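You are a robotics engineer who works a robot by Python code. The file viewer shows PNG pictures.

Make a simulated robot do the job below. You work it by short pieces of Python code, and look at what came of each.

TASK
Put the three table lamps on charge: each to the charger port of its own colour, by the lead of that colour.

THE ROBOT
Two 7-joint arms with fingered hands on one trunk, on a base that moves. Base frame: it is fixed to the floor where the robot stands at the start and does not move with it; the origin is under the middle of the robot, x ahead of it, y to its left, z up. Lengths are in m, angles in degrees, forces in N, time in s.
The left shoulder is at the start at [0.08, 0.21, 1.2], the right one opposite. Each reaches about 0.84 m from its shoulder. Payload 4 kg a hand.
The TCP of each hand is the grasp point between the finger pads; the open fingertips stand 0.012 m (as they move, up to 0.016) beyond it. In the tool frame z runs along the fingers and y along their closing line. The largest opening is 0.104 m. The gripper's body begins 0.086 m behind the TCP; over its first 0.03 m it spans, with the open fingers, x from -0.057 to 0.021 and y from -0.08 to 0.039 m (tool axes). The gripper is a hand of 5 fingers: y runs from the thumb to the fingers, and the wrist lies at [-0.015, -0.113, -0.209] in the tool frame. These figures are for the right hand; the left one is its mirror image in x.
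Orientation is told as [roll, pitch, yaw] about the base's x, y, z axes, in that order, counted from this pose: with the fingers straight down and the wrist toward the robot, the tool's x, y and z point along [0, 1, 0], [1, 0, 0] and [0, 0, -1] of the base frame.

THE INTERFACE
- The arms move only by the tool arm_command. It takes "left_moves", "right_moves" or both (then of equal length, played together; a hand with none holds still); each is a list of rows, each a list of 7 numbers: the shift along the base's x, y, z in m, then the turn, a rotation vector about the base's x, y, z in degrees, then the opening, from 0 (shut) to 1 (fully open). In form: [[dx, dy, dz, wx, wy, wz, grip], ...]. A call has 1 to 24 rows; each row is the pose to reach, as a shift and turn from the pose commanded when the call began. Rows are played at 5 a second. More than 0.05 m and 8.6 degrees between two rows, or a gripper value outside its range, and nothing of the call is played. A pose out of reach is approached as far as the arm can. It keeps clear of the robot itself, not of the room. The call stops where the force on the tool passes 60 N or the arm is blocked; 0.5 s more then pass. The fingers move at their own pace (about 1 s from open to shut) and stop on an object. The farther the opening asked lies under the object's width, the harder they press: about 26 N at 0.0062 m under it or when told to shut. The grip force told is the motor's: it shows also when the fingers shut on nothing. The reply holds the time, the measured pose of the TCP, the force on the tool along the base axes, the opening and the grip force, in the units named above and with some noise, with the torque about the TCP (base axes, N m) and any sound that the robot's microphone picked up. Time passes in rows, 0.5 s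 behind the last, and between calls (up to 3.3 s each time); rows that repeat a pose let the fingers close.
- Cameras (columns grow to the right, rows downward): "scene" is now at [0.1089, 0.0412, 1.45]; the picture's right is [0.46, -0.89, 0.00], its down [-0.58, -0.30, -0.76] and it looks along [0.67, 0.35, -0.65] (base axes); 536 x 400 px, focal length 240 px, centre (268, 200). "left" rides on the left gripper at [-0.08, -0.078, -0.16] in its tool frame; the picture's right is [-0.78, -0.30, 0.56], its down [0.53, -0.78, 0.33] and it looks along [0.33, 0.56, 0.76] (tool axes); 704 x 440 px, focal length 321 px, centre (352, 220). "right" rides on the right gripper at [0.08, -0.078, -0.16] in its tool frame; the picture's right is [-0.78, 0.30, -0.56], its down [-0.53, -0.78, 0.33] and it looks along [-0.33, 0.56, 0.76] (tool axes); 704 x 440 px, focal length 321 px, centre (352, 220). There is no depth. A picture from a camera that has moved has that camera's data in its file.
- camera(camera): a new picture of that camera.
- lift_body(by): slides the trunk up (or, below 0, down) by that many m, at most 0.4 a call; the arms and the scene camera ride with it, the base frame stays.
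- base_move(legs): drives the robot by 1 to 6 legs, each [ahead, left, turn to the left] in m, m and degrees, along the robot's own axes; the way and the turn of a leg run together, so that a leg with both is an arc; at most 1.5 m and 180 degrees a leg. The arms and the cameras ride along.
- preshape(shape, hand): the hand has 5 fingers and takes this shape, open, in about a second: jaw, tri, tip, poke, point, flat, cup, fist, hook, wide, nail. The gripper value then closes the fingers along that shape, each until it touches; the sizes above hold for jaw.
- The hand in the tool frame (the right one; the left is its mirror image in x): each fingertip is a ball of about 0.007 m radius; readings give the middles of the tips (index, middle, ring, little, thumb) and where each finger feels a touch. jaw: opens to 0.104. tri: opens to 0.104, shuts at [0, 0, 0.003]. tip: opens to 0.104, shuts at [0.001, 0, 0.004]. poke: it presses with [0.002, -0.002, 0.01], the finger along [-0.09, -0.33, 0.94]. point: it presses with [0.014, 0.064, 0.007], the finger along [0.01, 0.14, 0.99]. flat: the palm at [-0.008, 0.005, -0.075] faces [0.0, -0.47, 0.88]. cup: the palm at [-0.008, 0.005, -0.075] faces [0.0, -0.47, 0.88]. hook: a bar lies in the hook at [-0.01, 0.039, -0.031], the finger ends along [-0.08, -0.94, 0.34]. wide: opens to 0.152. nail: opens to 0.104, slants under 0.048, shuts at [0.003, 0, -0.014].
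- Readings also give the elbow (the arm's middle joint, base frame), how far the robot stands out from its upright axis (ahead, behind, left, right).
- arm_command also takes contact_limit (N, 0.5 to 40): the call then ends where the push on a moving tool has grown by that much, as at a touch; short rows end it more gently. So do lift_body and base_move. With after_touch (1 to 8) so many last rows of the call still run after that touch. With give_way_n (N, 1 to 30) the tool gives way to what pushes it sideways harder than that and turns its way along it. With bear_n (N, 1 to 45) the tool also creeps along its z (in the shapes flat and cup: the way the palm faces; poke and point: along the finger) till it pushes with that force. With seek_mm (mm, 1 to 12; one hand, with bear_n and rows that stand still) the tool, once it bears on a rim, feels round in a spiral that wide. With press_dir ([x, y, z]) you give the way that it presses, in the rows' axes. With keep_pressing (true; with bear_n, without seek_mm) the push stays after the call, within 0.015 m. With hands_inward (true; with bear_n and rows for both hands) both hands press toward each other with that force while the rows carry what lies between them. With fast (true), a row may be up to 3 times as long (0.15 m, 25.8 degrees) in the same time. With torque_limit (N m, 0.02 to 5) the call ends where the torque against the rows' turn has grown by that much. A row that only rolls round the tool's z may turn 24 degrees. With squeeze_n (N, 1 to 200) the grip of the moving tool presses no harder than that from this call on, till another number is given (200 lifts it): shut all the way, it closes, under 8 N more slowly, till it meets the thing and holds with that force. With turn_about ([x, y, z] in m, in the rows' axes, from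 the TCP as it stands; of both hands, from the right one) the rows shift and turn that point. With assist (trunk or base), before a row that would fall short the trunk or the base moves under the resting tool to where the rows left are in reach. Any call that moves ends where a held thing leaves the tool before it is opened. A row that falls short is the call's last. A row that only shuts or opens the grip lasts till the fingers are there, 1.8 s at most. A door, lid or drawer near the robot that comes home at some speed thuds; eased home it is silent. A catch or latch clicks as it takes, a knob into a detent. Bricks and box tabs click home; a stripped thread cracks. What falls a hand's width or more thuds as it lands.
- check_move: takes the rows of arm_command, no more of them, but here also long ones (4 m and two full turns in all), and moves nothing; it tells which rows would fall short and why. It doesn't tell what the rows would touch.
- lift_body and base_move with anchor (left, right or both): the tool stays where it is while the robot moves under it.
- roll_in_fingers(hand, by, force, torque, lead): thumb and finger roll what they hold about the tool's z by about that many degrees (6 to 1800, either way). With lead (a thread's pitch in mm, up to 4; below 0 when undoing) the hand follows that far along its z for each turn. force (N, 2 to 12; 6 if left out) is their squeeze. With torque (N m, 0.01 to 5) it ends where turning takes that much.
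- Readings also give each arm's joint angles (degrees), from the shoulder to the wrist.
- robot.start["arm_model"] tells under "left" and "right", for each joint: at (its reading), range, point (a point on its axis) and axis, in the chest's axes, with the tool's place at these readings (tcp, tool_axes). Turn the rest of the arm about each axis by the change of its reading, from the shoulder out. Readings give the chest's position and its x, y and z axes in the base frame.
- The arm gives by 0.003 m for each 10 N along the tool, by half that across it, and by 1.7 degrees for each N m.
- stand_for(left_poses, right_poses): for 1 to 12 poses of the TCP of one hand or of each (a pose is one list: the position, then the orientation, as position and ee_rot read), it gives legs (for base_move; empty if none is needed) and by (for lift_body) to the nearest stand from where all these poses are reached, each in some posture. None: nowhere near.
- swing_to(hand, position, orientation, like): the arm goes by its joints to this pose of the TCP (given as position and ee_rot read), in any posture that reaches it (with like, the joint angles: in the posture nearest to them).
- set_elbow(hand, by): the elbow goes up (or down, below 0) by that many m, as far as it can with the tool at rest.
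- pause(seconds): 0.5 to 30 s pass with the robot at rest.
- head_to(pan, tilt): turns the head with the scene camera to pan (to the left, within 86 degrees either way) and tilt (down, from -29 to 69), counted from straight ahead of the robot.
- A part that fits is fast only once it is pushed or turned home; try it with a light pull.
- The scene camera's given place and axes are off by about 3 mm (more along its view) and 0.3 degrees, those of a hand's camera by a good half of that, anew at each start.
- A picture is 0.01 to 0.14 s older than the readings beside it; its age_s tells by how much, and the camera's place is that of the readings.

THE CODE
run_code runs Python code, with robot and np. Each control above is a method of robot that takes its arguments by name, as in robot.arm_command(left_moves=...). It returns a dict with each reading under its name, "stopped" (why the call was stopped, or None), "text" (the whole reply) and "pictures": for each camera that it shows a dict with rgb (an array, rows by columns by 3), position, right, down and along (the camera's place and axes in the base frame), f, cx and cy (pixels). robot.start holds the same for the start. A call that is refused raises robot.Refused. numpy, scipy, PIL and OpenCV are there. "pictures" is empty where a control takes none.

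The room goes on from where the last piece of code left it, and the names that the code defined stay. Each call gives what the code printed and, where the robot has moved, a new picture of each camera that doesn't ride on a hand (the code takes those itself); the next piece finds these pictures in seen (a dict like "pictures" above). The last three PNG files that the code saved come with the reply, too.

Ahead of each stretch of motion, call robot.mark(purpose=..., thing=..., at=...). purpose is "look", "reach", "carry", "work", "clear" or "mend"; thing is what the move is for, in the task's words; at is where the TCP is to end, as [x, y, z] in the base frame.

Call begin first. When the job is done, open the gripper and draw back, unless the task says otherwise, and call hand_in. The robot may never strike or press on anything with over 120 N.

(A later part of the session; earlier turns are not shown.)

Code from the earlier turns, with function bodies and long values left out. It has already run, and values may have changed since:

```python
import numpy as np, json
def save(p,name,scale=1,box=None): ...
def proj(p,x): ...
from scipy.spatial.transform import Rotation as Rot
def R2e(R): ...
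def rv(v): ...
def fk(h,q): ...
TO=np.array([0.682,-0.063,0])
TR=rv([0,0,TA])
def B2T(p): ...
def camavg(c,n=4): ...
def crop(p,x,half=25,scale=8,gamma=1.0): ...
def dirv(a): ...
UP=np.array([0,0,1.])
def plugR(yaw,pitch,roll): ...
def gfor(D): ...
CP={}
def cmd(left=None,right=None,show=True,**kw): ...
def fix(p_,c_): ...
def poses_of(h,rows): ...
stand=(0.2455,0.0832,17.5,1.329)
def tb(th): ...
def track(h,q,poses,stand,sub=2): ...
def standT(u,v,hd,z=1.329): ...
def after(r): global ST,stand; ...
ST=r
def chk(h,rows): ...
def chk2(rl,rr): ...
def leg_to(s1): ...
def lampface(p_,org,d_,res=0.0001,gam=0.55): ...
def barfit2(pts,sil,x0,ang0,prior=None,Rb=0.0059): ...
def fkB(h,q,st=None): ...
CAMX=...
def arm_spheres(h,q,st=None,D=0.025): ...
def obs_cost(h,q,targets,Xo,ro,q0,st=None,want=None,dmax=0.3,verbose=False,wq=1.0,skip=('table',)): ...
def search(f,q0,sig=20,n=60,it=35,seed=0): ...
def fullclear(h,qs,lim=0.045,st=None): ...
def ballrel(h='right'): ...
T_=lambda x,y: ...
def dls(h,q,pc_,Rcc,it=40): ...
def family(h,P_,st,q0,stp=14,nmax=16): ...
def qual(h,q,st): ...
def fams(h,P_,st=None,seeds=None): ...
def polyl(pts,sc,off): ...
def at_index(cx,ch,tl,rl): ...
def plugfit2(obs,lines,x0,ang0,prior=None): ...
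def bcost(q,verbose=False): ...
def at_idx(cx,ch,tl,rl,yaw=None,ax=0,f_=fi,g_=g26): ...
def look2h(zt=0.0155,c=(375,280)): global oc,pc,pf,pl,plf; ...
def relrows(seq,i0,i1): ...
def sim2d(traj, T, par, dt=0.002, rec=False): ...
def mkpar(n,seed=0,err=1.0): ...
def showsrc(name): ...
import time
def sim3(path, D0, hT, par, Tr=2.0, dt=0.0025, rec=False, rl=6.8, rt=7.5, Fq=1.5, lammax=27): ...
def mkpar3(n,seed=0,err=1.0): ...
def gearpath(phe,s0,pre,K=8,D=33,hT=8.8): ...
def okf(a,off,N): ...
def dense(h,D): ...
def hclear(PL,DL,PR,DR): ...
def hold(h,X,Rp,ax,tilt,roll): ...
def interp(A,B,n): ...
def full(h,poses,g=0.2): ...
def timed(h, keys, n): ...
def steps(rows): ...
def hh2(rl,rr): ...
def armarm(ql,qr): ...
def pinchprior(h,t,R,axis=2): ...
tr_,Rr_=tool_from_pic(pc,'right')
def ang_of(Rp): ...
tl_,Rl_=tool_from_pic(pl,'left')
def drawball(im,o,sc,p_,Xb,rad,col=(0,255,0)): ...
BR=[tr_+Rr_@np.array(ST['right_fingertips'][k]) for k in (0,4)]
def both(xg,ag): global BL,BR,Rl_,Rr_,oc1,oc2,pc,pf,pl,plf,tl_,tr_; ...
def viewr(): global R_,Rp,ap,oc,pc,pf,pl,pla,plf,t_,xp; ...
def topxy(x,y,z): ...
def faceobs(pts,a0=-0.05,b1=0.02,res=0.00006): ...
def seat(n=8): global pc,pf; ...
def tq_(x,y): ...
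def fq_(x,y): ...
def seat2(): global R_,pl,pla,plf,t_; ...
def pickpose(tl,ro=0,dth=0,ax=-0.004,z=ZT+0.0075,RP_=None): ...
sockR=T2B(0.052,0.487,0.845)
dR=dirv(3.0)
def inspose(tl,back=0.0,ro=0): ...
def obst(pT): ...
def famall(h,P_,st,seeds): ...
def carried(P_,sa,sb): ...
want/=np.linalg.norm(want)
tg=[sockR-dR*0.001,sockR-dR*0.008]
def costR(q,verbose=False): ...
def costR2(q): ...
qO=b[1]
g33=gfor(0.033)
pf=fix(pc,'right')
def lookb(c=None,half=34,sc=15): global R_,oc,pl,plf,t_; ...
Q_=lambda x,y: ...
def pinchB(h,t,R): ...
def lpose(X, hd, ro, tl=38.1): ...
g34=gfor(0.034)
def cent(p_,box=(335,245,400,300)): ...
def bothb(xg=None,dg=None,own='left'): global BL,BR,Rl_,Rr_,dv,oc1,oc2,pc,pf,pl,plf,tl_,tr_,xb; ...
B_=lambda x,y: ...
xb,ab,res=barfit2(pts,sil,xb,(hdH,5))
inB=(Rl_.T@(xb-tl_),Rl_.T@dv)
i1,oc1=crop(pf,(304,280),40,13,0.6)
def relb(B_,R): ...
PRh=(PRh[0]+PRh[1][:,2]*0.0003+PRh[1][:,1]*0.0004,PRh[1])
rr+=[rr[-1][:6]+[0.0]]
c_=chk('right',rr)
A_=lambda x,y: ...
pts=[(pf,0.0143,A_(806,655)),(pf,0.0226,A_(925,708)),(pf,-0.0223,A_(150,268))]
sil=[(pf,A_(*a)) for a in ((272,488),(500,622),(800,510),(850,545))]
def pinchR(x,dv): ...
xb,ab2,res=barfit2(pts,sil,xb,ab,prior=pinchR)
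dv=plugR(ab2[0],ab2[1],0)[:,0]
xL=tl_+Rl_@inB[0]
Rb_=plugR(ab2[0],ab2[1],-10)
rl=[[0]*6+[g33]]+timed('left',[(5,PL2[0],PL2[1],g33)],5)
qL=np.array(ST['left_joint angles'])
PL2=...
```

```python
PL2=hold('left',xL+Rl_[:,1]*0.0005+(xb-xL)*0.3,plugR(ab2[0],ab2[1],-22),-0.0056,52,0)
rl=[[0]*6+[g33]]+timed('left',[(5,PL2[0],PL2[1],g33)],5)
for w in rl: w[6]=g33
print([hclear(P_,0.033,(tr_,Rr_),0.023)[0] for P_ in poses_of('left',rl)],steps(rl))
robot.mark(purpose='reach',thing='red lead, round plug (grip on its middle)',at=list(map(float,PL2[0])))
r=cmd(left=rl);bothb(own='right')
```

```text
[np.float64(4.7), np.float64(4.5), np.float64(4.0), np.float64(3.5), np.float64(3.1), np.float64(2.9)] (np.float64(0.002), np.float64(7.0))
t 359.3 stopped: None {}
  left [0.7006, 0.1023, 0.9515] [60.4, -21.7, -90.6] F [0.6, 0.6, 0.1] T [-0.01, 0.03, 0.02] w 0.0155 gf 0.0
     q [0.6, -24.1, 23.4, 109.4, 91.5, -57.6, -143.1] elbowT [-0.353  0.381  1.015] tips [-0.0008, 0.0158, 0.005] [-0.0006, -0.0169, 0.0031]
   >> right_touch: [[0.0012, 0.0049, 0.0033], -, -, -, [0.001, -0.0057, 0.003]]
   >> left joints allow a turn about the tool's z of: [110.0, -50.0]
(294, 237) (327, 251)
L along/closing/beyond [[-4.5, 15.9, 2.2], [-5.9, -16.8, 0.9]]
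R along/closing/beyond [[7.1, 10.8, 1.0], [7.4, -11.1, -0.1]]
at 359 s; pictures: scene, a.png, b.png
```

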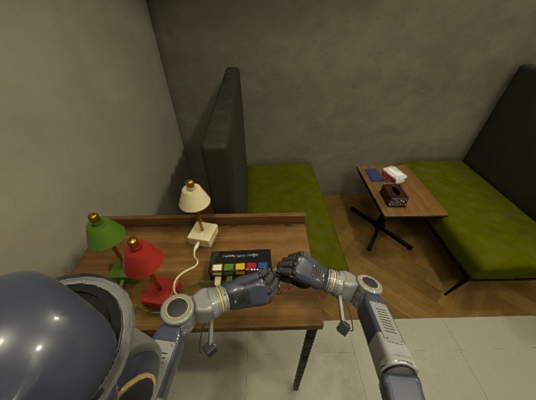

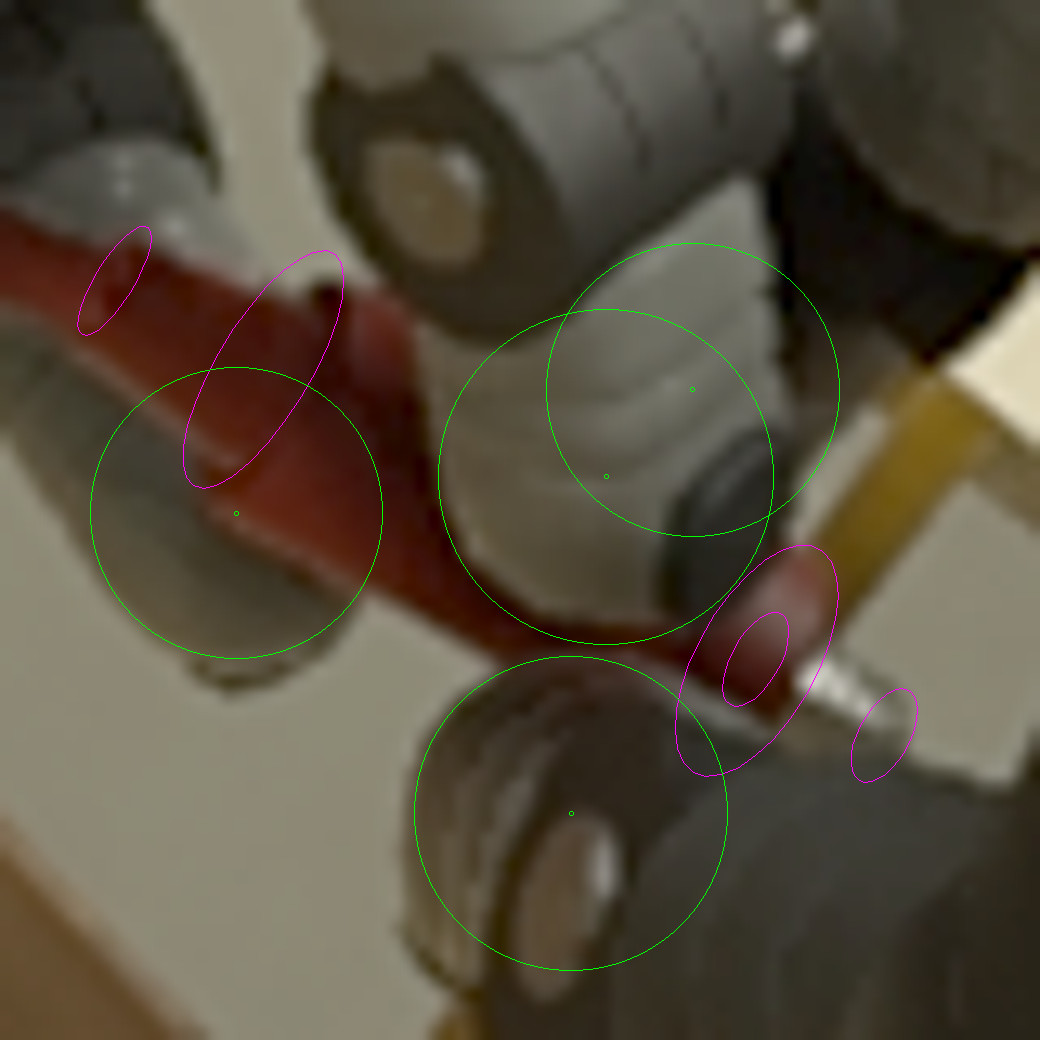

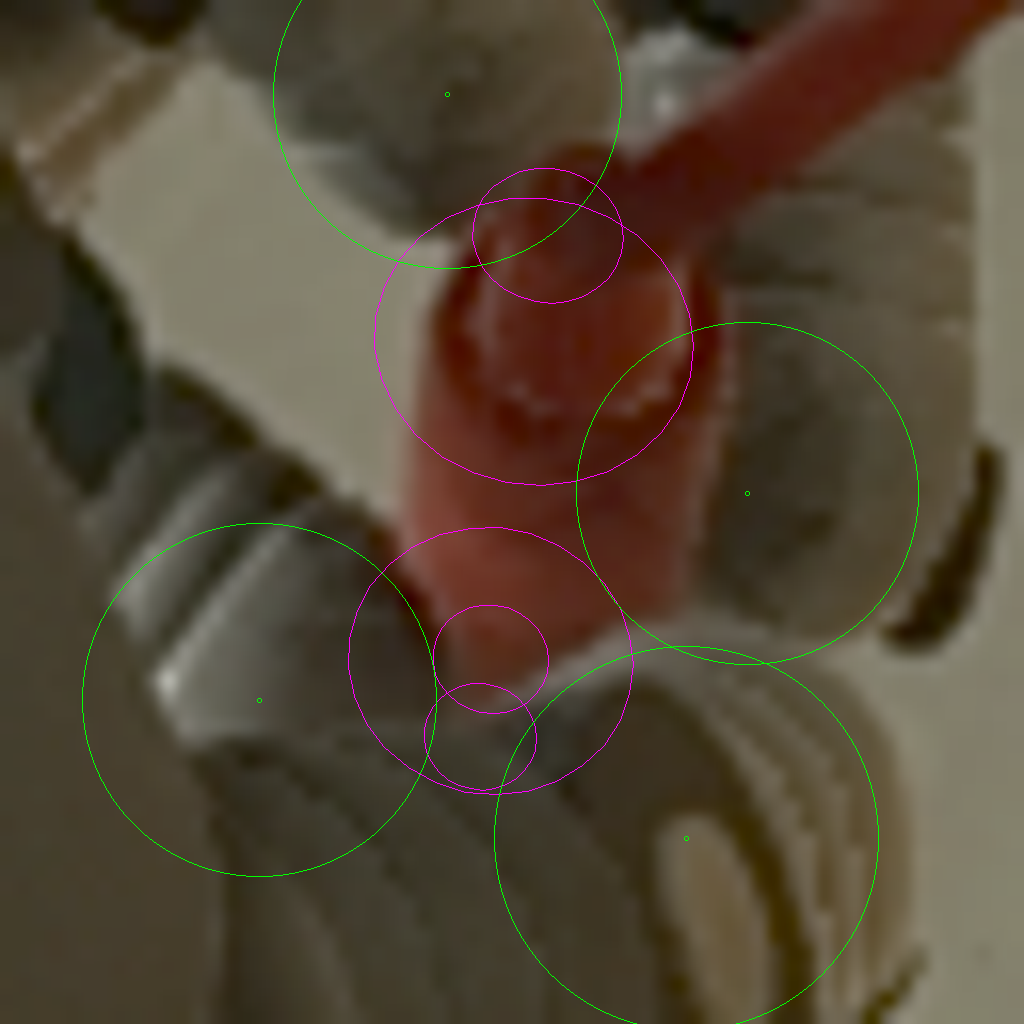

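```python
r=cmd(left=[[0]*7],squeeze_n=6);bothb(own='right')
```

```text
t 360.4 stopped: None {}
  left [0.7011, 0.1024, 0.9513] [60.4, -21.7, -90.6] F [0.6, 0.3, -0.4] T [0.01, -0.04, -0.01] w 0.0061 gf 5.8
     q [0.6, -24.0, 23.4, 109.3, 91.4, -57.7, -142.9] elbowT [-0.353  0.381  1.015] tips [-0.0018, 0.0108, 0.0037] [0.0005, -0.0118, 0.0033]
   >> left_mean force: [-0.35, -0.09, -0.02]
   >> left_touch: [[-0.0011, 0.0048, 0.004], -, -, -, [0.0, -0.0061, 0.0028]]
   >> right_mean force: [0.16, 0.33, 0.06]
   >> right_touch: [[0.001, 0.005, 0.0039], -, -, -, [0.0, -0.0058, 0.0036]]
   >> left joints allow a turn about the tool's z of: [110.0, -50.0]
(294, 237) (327, 250)
L along/closing/beyond [[-5.5, 10.9, 2.5], [-4.4, -11.7, 0.4]]
R along/closing/beyond [[7.1, 10.8, 1.0], [7.4, -11.1, -0.1]]
at 360 s; pictures: scene, a.png, b.png
```

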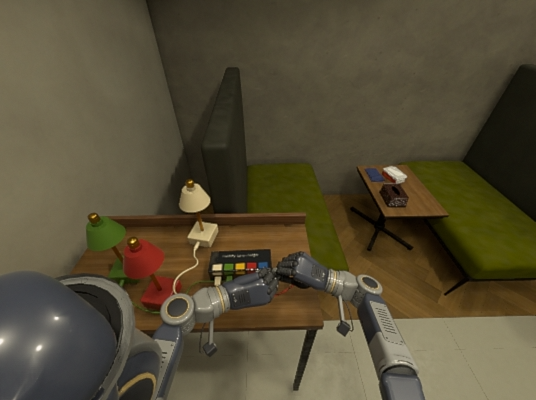

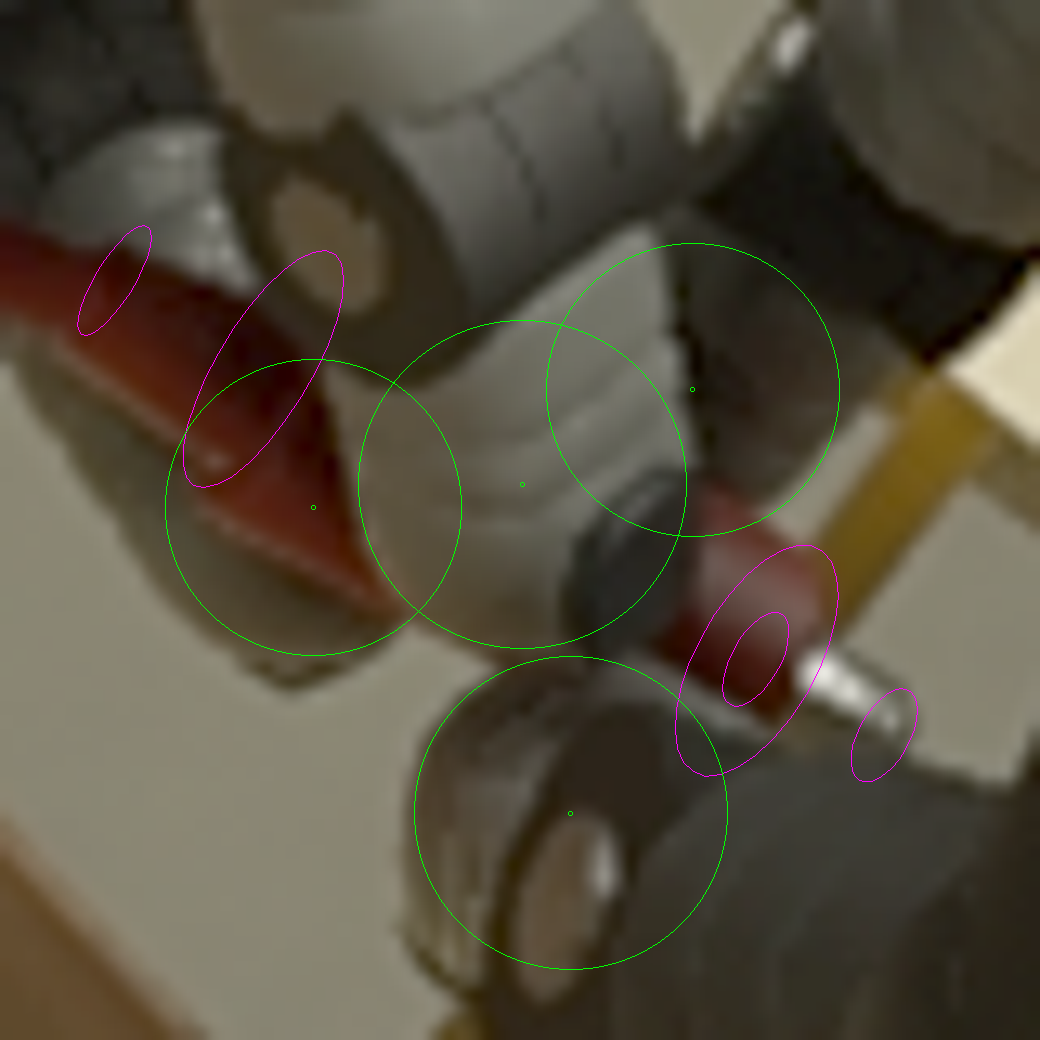

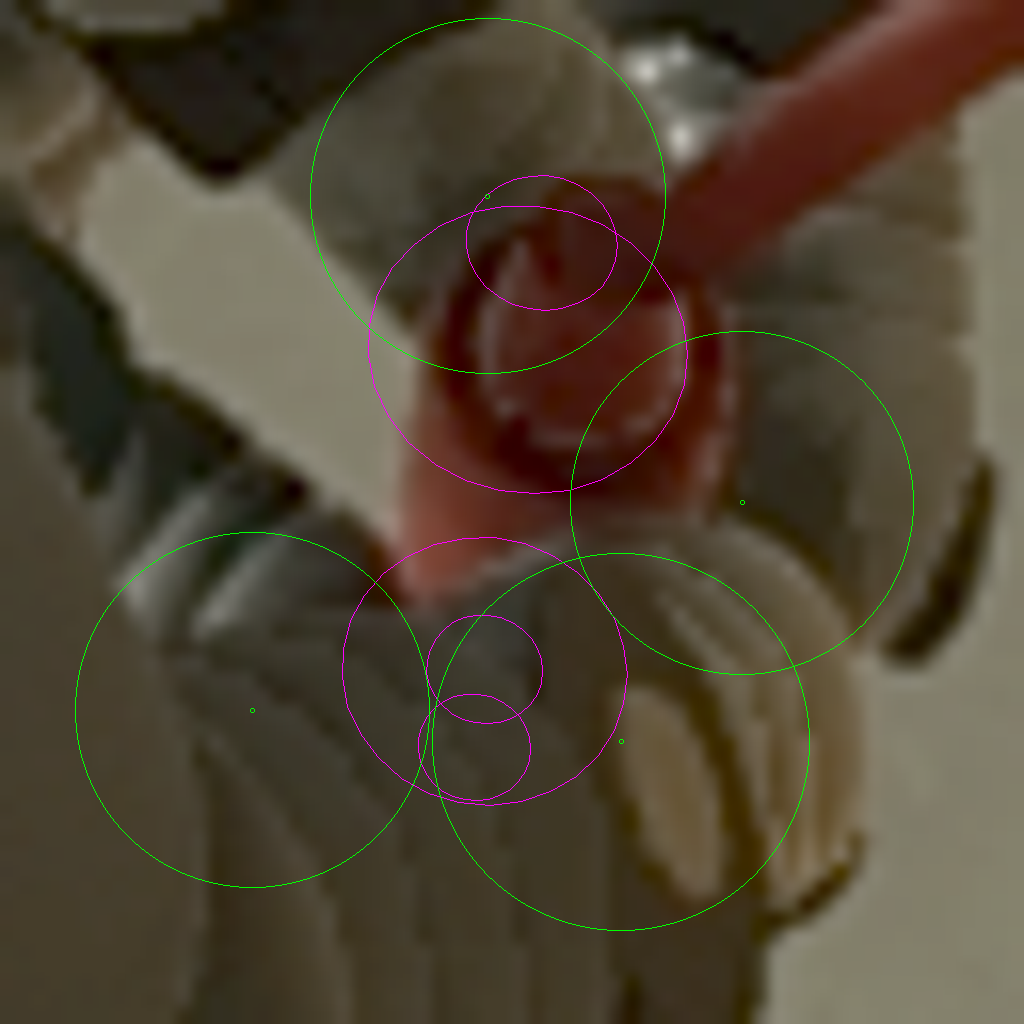

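```python
qL=np.array(ST['left_joint angles']);qR=np.array(ST['right_joint angles'])
S2=standT(-0.40,0.40,-14,stand[3]);TLI=52
PI=inspose(TLI,0.013);RID2=(PI[0]-dR*0.03+UP*0.085-np.cross(UP,dR)*0.015,PI[1]);RID1=carried(RID2,S2,stand);print(B2T(RID1[0]),R2e(RID1[1]))
trC=track('left',qL,interp(CP['left'],RID1,6),stand);trI=track('left',trC[-1][0],interp(RID2,PI,5)+[inspose(TLI,0.0)],S2)
XL1=[arm_spheres('left',t[0],stand)[:2] for t in trC[-1:]];X1=np.concatenate([a for a,b in XL1]);r1=np.concatenate([b for a,b in XL1])
XL2=[arm_spheres('left',t[0],S2)[:2] for t in trI[-2:]];X2=np.concatenate([a for a,b in XL2]);r2=np.concatenate([b for a,b in XL2]);S1b=stand
def costR3(q,verbose=False):
    c=obs_cost('right',q,tg,X2,r2,qR,S2,want,0.24,verbose,wq=1.0,skip=('table','red base'))
    X,rad,p_,Rq,pts=arm_spheres('right',q,stand);m1=(np.linalg.norm(X[:,None]-X1[None],axis=2)-rad[:,None]-r1[None]).min()
    m2=min((v_-rad).min() for v_ in obst((X-TO)@TR).values());low=(X[:26,2]-rad[:26]).min()
    if verbose: return c,round(m1,3),round(m2,3),round(low,3)
    p_,Rq,_=fkB('right',q,S2);cc=p_+Rq@CAMX['right'][0];w=CAMX['right'][1]@Rq.T@(tg[0]-cc);u,v=352+321*w[0]/max(w[2],1e-3),220+321*w[1]/max(w[2],1e-3)
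    return c+max(0,0.04-m1)*200+max(0,0.04-m2)*300+max(0,0.915-low)*100+max(0,0.1+fk('right',q)[2][3][1])*100+(max(0,100-u)+max(0,v-355)+max(0,85-v))*0.02
t0=time.time()
for sd,q0_ in enumerate((qR,qO)):
    b=search(costR3,q0_,sig=18,n=60,it=30,seed=sd);print(round(b[0],2),b[1].round(),costR3(b[1],True),R2e(fkB('right',b[1],stand)[1]).round(),B2T(fkB('right',b[1],stand)[0]).round(3),np.degrees(Rot.from_matrix(fkB('right',b[1],stand)[1]@CP['right'][1].T).magnitude()).round());globals()['qO%d'%sd]=b[1]
print(time.time()-t0)
```

```text
[0.0037 0.1679 0.9321] [  52.     0.  -101.2]
1.76 [ -13.   43.   -5.   36.   86.  -69. -127.] ((np.float64(1.756772160590459), {'clear': ('red shade', np.float64(0.04)), 'other': np.float64(0.149), 'pix': (95, 75), 'dist': np.float64(0.255), 'cam': array([0.051, 0.257, 0.955]), 'tcp': array([0.186, 0.396, 0.933]), 'elbow': array([-0.184,  0.172,  1.049]), 'ang': 27}), np.float64(0.169), np.float64(0.094), np.float64(0.916)) [-37. -34. 105.] [0.175 0.03  0.933] 34.0
2.22 [  7.  15. -41.  89.  28. -37. -15.] ((np.float64(2.202958962014879), {'clear': ('red shade', np.float64(0.04)), 'other': np.float64(0.113), 'pix': (87, 269), 'dist': np.float64(0.257), 'cam': array([-0.054,  0.361,  1.042]), 'tcp': array([0.106, 0.374, 0.931]), 'elbow': array([-0.321,  0.142,  0.987]), 'ang': 14}), np.float64(0.081), np.float64(0.093), np.float64(0.915)) [  5. -28.  32.] [0.092 0.028 0.931] 67.0
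47.39716958999634
at 360 s; pictures: none, as the robot has not moved
```

```python
def costR4(q):
    p_,Rq,_=fkB('right',q,S2);cc=p_+Rq@CAMX['right'][0];return costR3(q)+max(0,0.03-(sockR-cc)@dR)*60
for sd,q0_ in enumerate((qO0+np.array([0,-15,0,30,0,0,0]),)):
  for s2 in (0,1):
    b=search(costR4,q0_,sig=16,n=60,it=30,seed=s2);print(round(b[0],2),b[1].round(),costR3(b[1],True),R2e(fkB('right',b[1],stand)[1]).round(),B2T(fkB('right',b[1],stand)[0]).round(3),np.degrees(Rot.from_matrix(fkB('right',b[1],stand)[1]@CP['right'][1].T).magnitude()).round());globals()['qP%d'%s2]=b[1]
```

```text
1.98 [-18.  19.  -4.  76.  56. -45. -45.] ((np.float64(1.9758559738722237), {'clear': ('red shade', np.float64(0.04)), 'other': np.float64(0.118), 'pix': (89, 318), 'dist': np.float64(0.259), 'cam': array([-0.022,  0.335,  1.041]), 'tcp': array([0.13 , 0.391, 0.932]), 'elbow': array([-0.295,  0.181,  0.991]), 'ang': 4}), np.float64(0.107), np.float64(0.094), np.float64(0.915)) [ 16. -32.  35.] [0.119 0.038 0.932] 58.0
2.65 [-16.  20.  -1.  74.  66. -51. -91.] ((np.float64(2.503556137709206), {'clear': ('red shade', np.float64(0.04)), 'other': np.float64(0.135), 'pix': (80, 138), 'dist': np.float64(0.254), 'cam': array([-0.032,  0.293,  0.986]), 'tcp': array([0.14 , 0.369, 0.933]), 'elbow': array([-0.291,  0.18 ,  0.992]), 'ang': 15}), np.float64(0.139), np.float64(0.094), np.float64(0.916)) [-23. -34.  73.] [0.123 0.014 0.933] 46.0
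at 360 s; pictures: none, as the robot has not moved
```

```python
PO1=fkB('right',qP0,stand)[:2];PO1=(PO1[0]-dirv(tb(77))*0.013+UP*0.005,PO1[1])
PRc=CP['right'];PLc=CP['left'];N=15
w1=PRc[0]-PRc[1][:,2]*0.028+dv*0.012
rr=timed('right',[(2,PRc[0],PRc[1],g34),(5,w1,PRc[1],g34),(N,PO1[0],PO1[1],g34)],N)
for w in rr: w[6]=g34
rl=timed('left',[(5,PLc[0],PLc[1],0.0),(N,RID1[0],RID1[1],0.0)],N)
inB=(Rl_.T@(xb-tl_),Rl_.T@dv)
print(steps(rl),steps(rr),[float(hclear(a,0.023,b,0.034)[0]) for a,b in zip(poses_of('left',rl),poses_of('right',rr))])
trL=track('left',qL,poses_of('left',rl),stand);trR=track('right',qR,poses_of('right',rr),stand);print(trL[-1],trR[-1],fullclear('left',[t[0] for t in trL],0.06),fullclear('right',[t[0] for t in trR],0.06))
c_=chk2(rl,rr);print(c_)
if c_.startswith('every'):
    robot.mark(purpose='carry',thing='red lead, round plug (to the red lamp)',at=list(map(float,PI[0])))
    r=cmd(left=rl,right=rr)
    xb,dv=CP['left'][0]+CP['left'][1]@inB[0],CP['left'][1]@inB[1];lookb(c=(367,274),half=24,sc=22)
    ps=camavg('scene',6);save(ps,'c.png',5,(130,200,390,400))
```

```text
(np.float64(0.01), np.float64(3.9)) (np.float64(0.014), np.float64(8.6)) [7.4, 7.4, 6.8, 9.4, 17.7, 27.2, 39.4, 56.3, 76.2, 96.5, 114.2, 129.7, 132.5, 127.0, 124.7]
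(array([  -6.,  -30.,   26.,  122.,   68.,  -66., -135.]), array([-0.368,  0.412,  1.03 ]), 0.0) (array([-18.,  19.,  -2.,  77.,  56., -47., -45.]), array([-0.345, -0.061,  0.991]), 0.0003) {} {}
every row is in reach
left 
t 364.3 stopped: None {}
  left [0.634, 0.0989, 0.933] [52.1, -0.2, -101.3] F [0.0, -0.2, -0.2] T [0.02, 0.01, 0.0] w 0.0057 gf 5.9
     q [-6.0, -30.4, 26.6, 122.1, 68.7, -67.0, -135.5] elbowT [-0.369  0.408  1.03 ] tips [-0.0008, 0.0103, 0.0042] [-0.0015, -0.0118, 0.003]
  right [0.784, -0.0019, 0.9363] [16.5, -31.4, 34.9] F [1.0, -0.1, 0.9] T [0.02, 0.0, -0.01] w 0.0187 gf 0.0
     q [-18.6, 19.5, -1.5, 77.4, 55.1, -47.3, -44.7] elbowT [-0.344 -0.062  0.99 ] tips [-0.0002, 0.0163, 0.004] [0.0002, -0.0172, 0.0032]
   >> left_touch: [[-0.0013, 0.005, 0.0039], -, -, -, [-0.0004, -0.0068, 0.0032]]
   >> left joints allow a turn about the tool's z of: [110.0, -60.0]
   >> right joints allow a turn about the tool's z of: [210.0, -140.0]
(343, 250)
  ball along/left/up -4.2 -10.2 -2.3
  ball along/left/up -5.4 11.9 -2.2
at 364 s; pictures: scene, b.png, a.png, c.png
```

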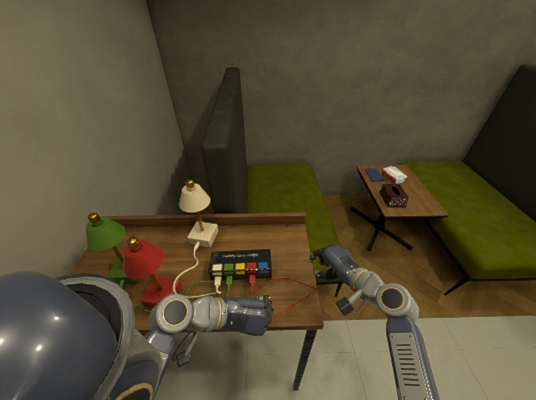

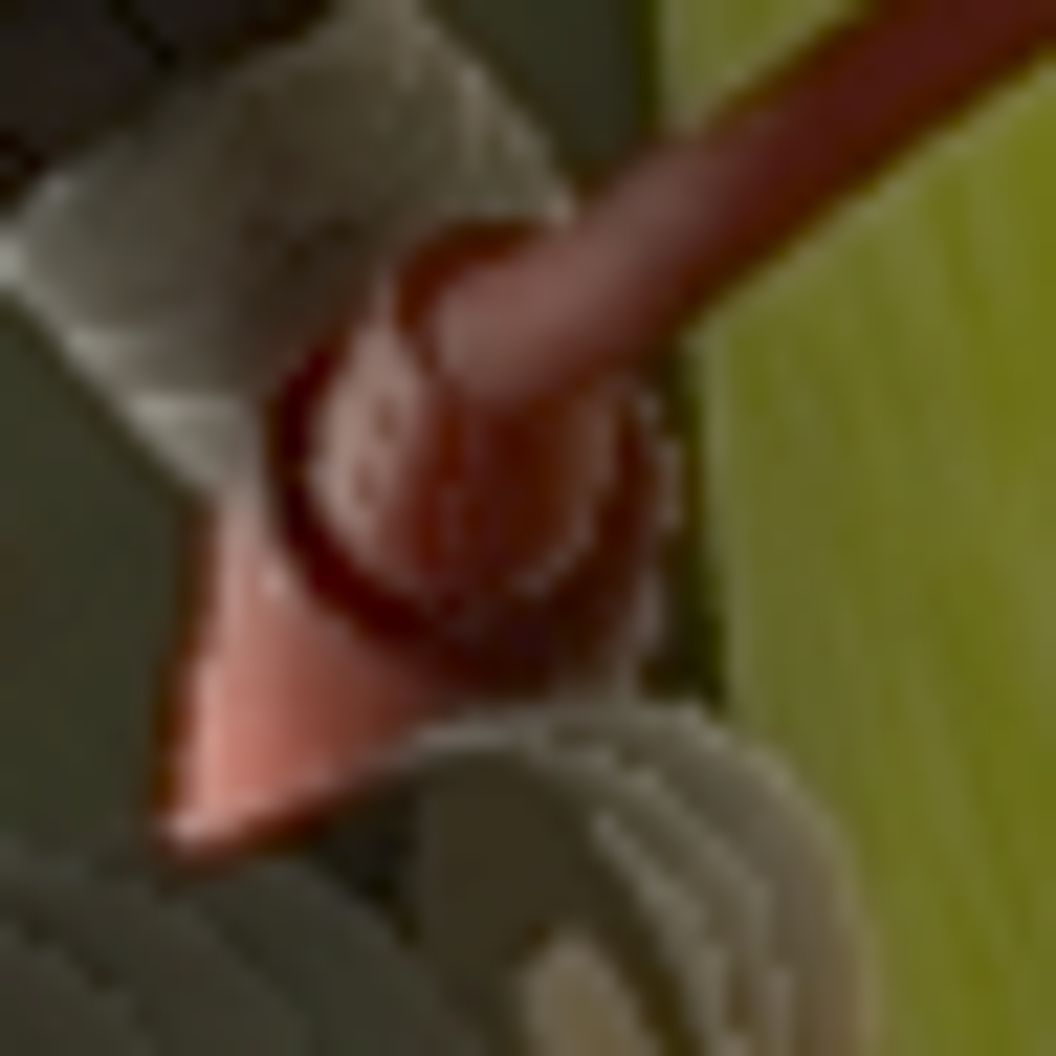

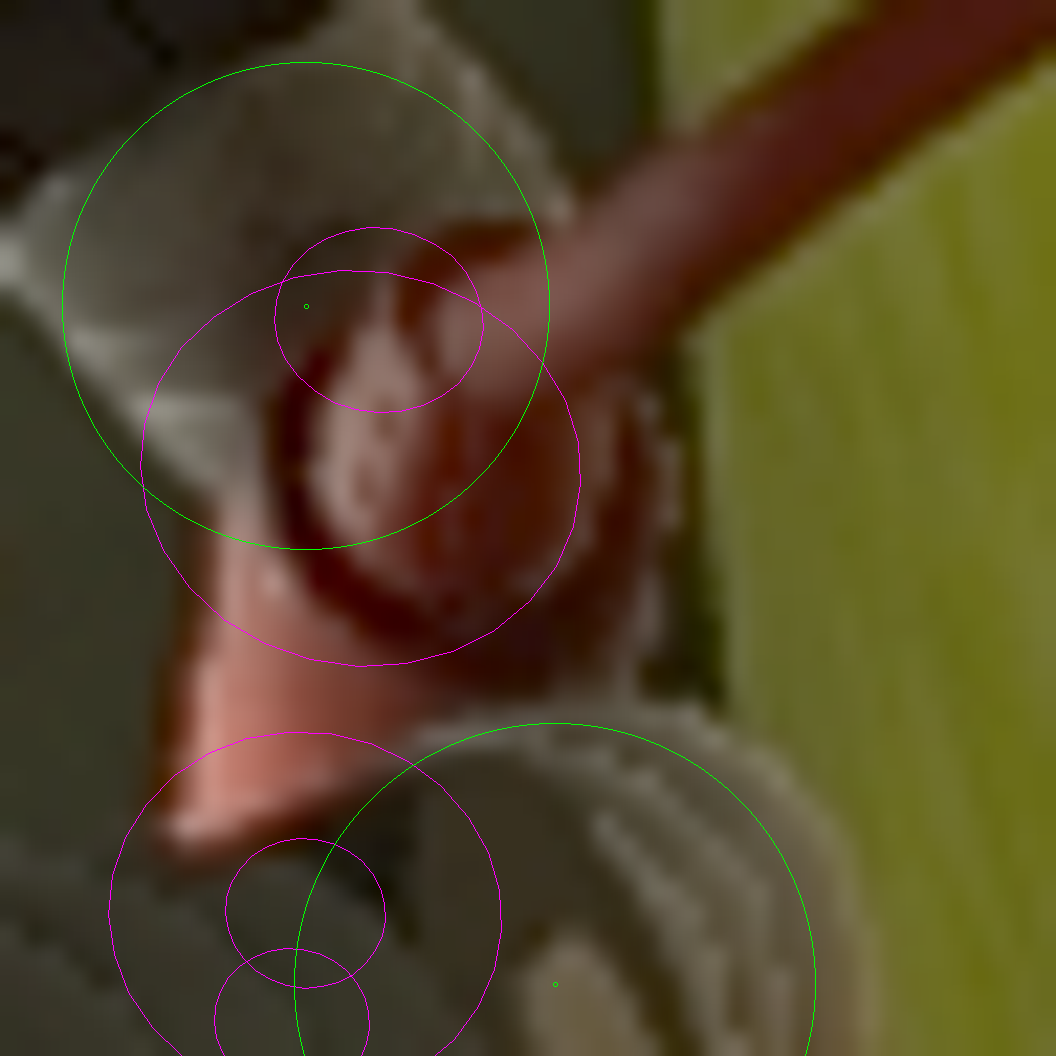

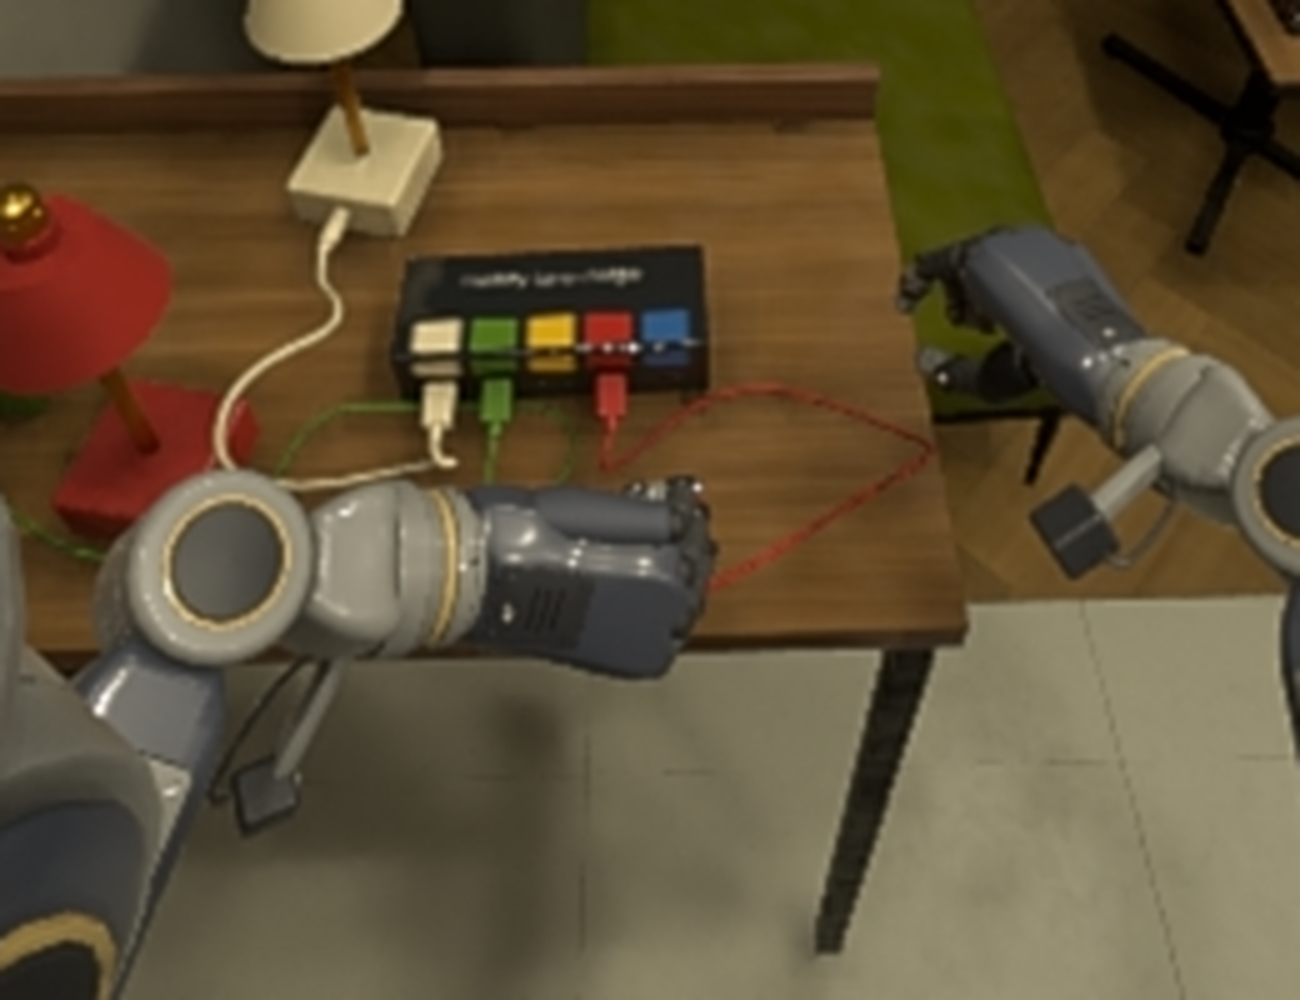

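```python
lg=leg_to(S2);d_=rv([0,0,-lg[2]/2])@np.array([lg[0],lg[1],0]);leg=[float(d_[0]),float(d_[1]),lg[2]];print(lg,leg)
qL=np.array(ST['left_joint angles']);qR=np.array(ST['right_joint angles']);worst={}
for f in np.linspace(0,1,9):
    a=np.radians(leg[2]*f);k=2*np.sin(a/2)/np.radians(leg[2]);dd=rv([0,0,stand[2]+leg[2]*f/2])@np.array([leg[0],leg[1],0])*k
    st=(stand[0]+dd[0],stand[1]+dd[1],stand[2]+leg[2]*f,stand[3])
    for h,q in (('left',qL),('right',qR)):
        for k_,v_ in fullclear(h,[q],0.07,st).items(): worst[h,k_]=min(worst.get((h,k_),9),v_[0])
print(worst,np.round(st,3),np.round(S2,3))
if min(worst.values())>0.03:
    robot.mark(purpose='carry',thing='red lead, round plug (to the red lamp)',at=list(map(float,PI[0])))
    r=robot.base_move(legs=[leg]);after(r)
    pc=camavg('right',6);pf=fix(pc,'right');pl=camavg('left',6);plf=fix(pl,'left');save(pc,'a.png',2);save(pl,'b.png',2)
```

```text
[-0.1120614188511741, 0.19305508417094824, 14.2] [-0.08734023143499371, 0.2054256826496432, 14.2]
{('right', 'charger'): 0.048, ('left', 'red shade'): 0.058, ('right', 'red shade'): 0.047} [0.18  0.198 3.5   1.28 ] [0.18  0.198 3.5   1.28 ]
t 366.6 stopped: None {}
  left [0.5245, 0.4001, 0.9327] [52.1, -0.3, -87.2] F [-0.5, 0.0, -0.3] T [-0.01, -0.02, -0.02] w 0.006 gf 6.2
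     q [-6.0, -30.3, 26.6, 122.1, 68.8, -67.1, -135.5] elbowT [-0.431  0.631  1.032] tips [-0.0008, 0.0103, 0.0042] [-0.0015, -0.0118, 0.003]
  right [0.6948, 0.3397, 0.9373] [16.2, -31.3, 49.2] F [0.5, -0.3, 0.0] T [0.0, 0.01, -0.02] w 0.0187 gf 0.1
     q [-18.6, 19.4, -1.5, 77.4, 55.2, -47.2, -44.9] elbowT [-0.292  0.181  0.993] tips [-0.0002, 0.0163, 0.004] [0.0002, -0.0172, 0.0032]
   >> left_touch: [[-0.0013, 0.0049, 0.0043], -, -, -, [-0.0012, -0.0059, 0.0035]]
stand [-0.3993  0.399   0.    ] (0.1812, 0.1975, 3.3, 1.2806)
at 367 s; pictures: scene, a.png, b.png
```

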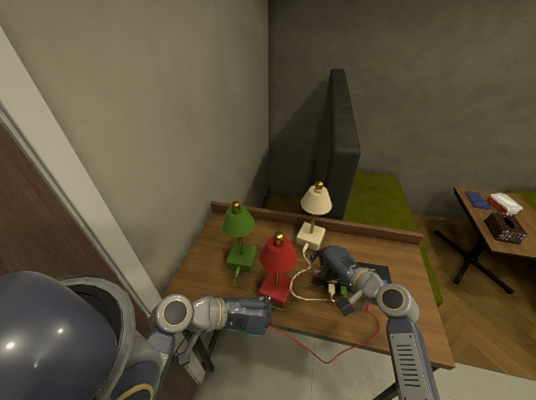

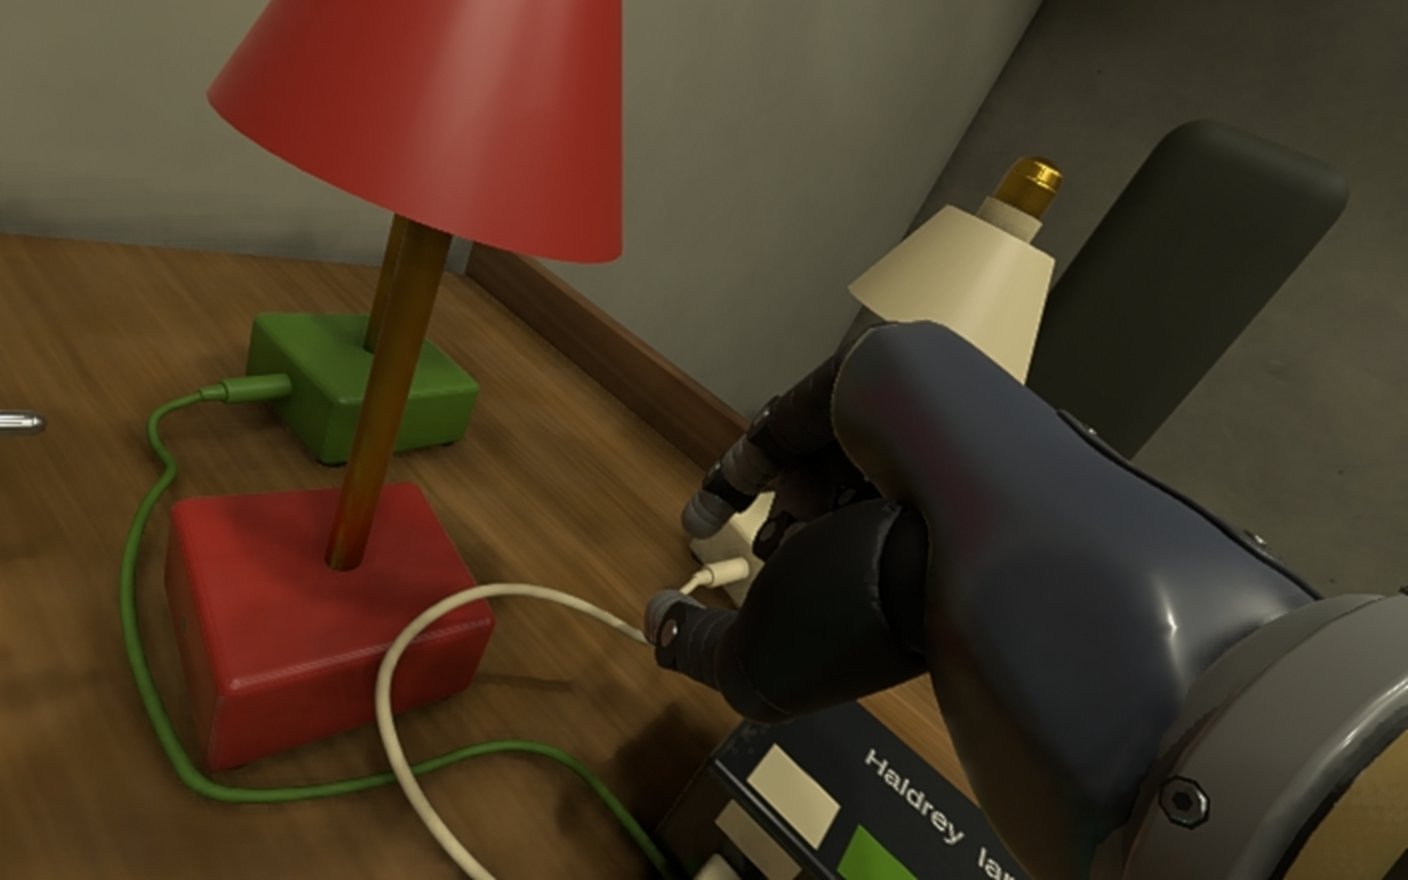

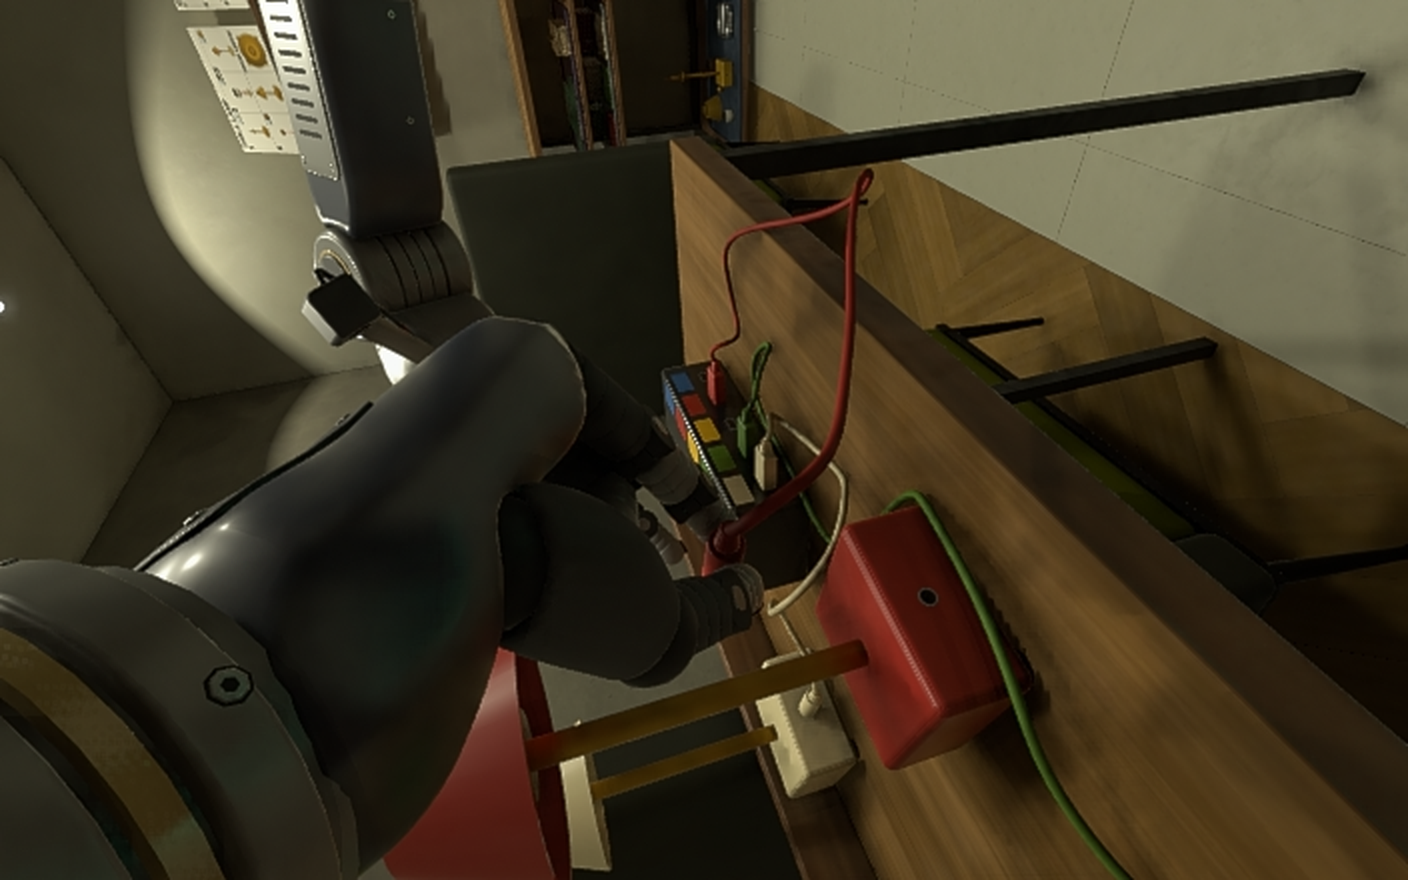

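```python
i1,o1=crop(plf,(462,315),72,7,0.55);i1.save('a.png');print(o1)
i2,o2=crop(pf,(165,310),90,6,0.5);i2.save('b.png');print(o2)
lampface(pf,sockR,dR).save('c.png');print(proj(plf,sockR),proj(pf,sockR),B2T(pf['position']),B2T(plf['position']))
```

```text
(390, 243)
(75, 220)
[463.20561094 300.38271767] [ 93.36404835 312.95580704] [-0.0179  0.3242  1.0465] [-0.1625  0.6116  0.9674]
at 367 s; pictures: a.png, b.png, c.png
```

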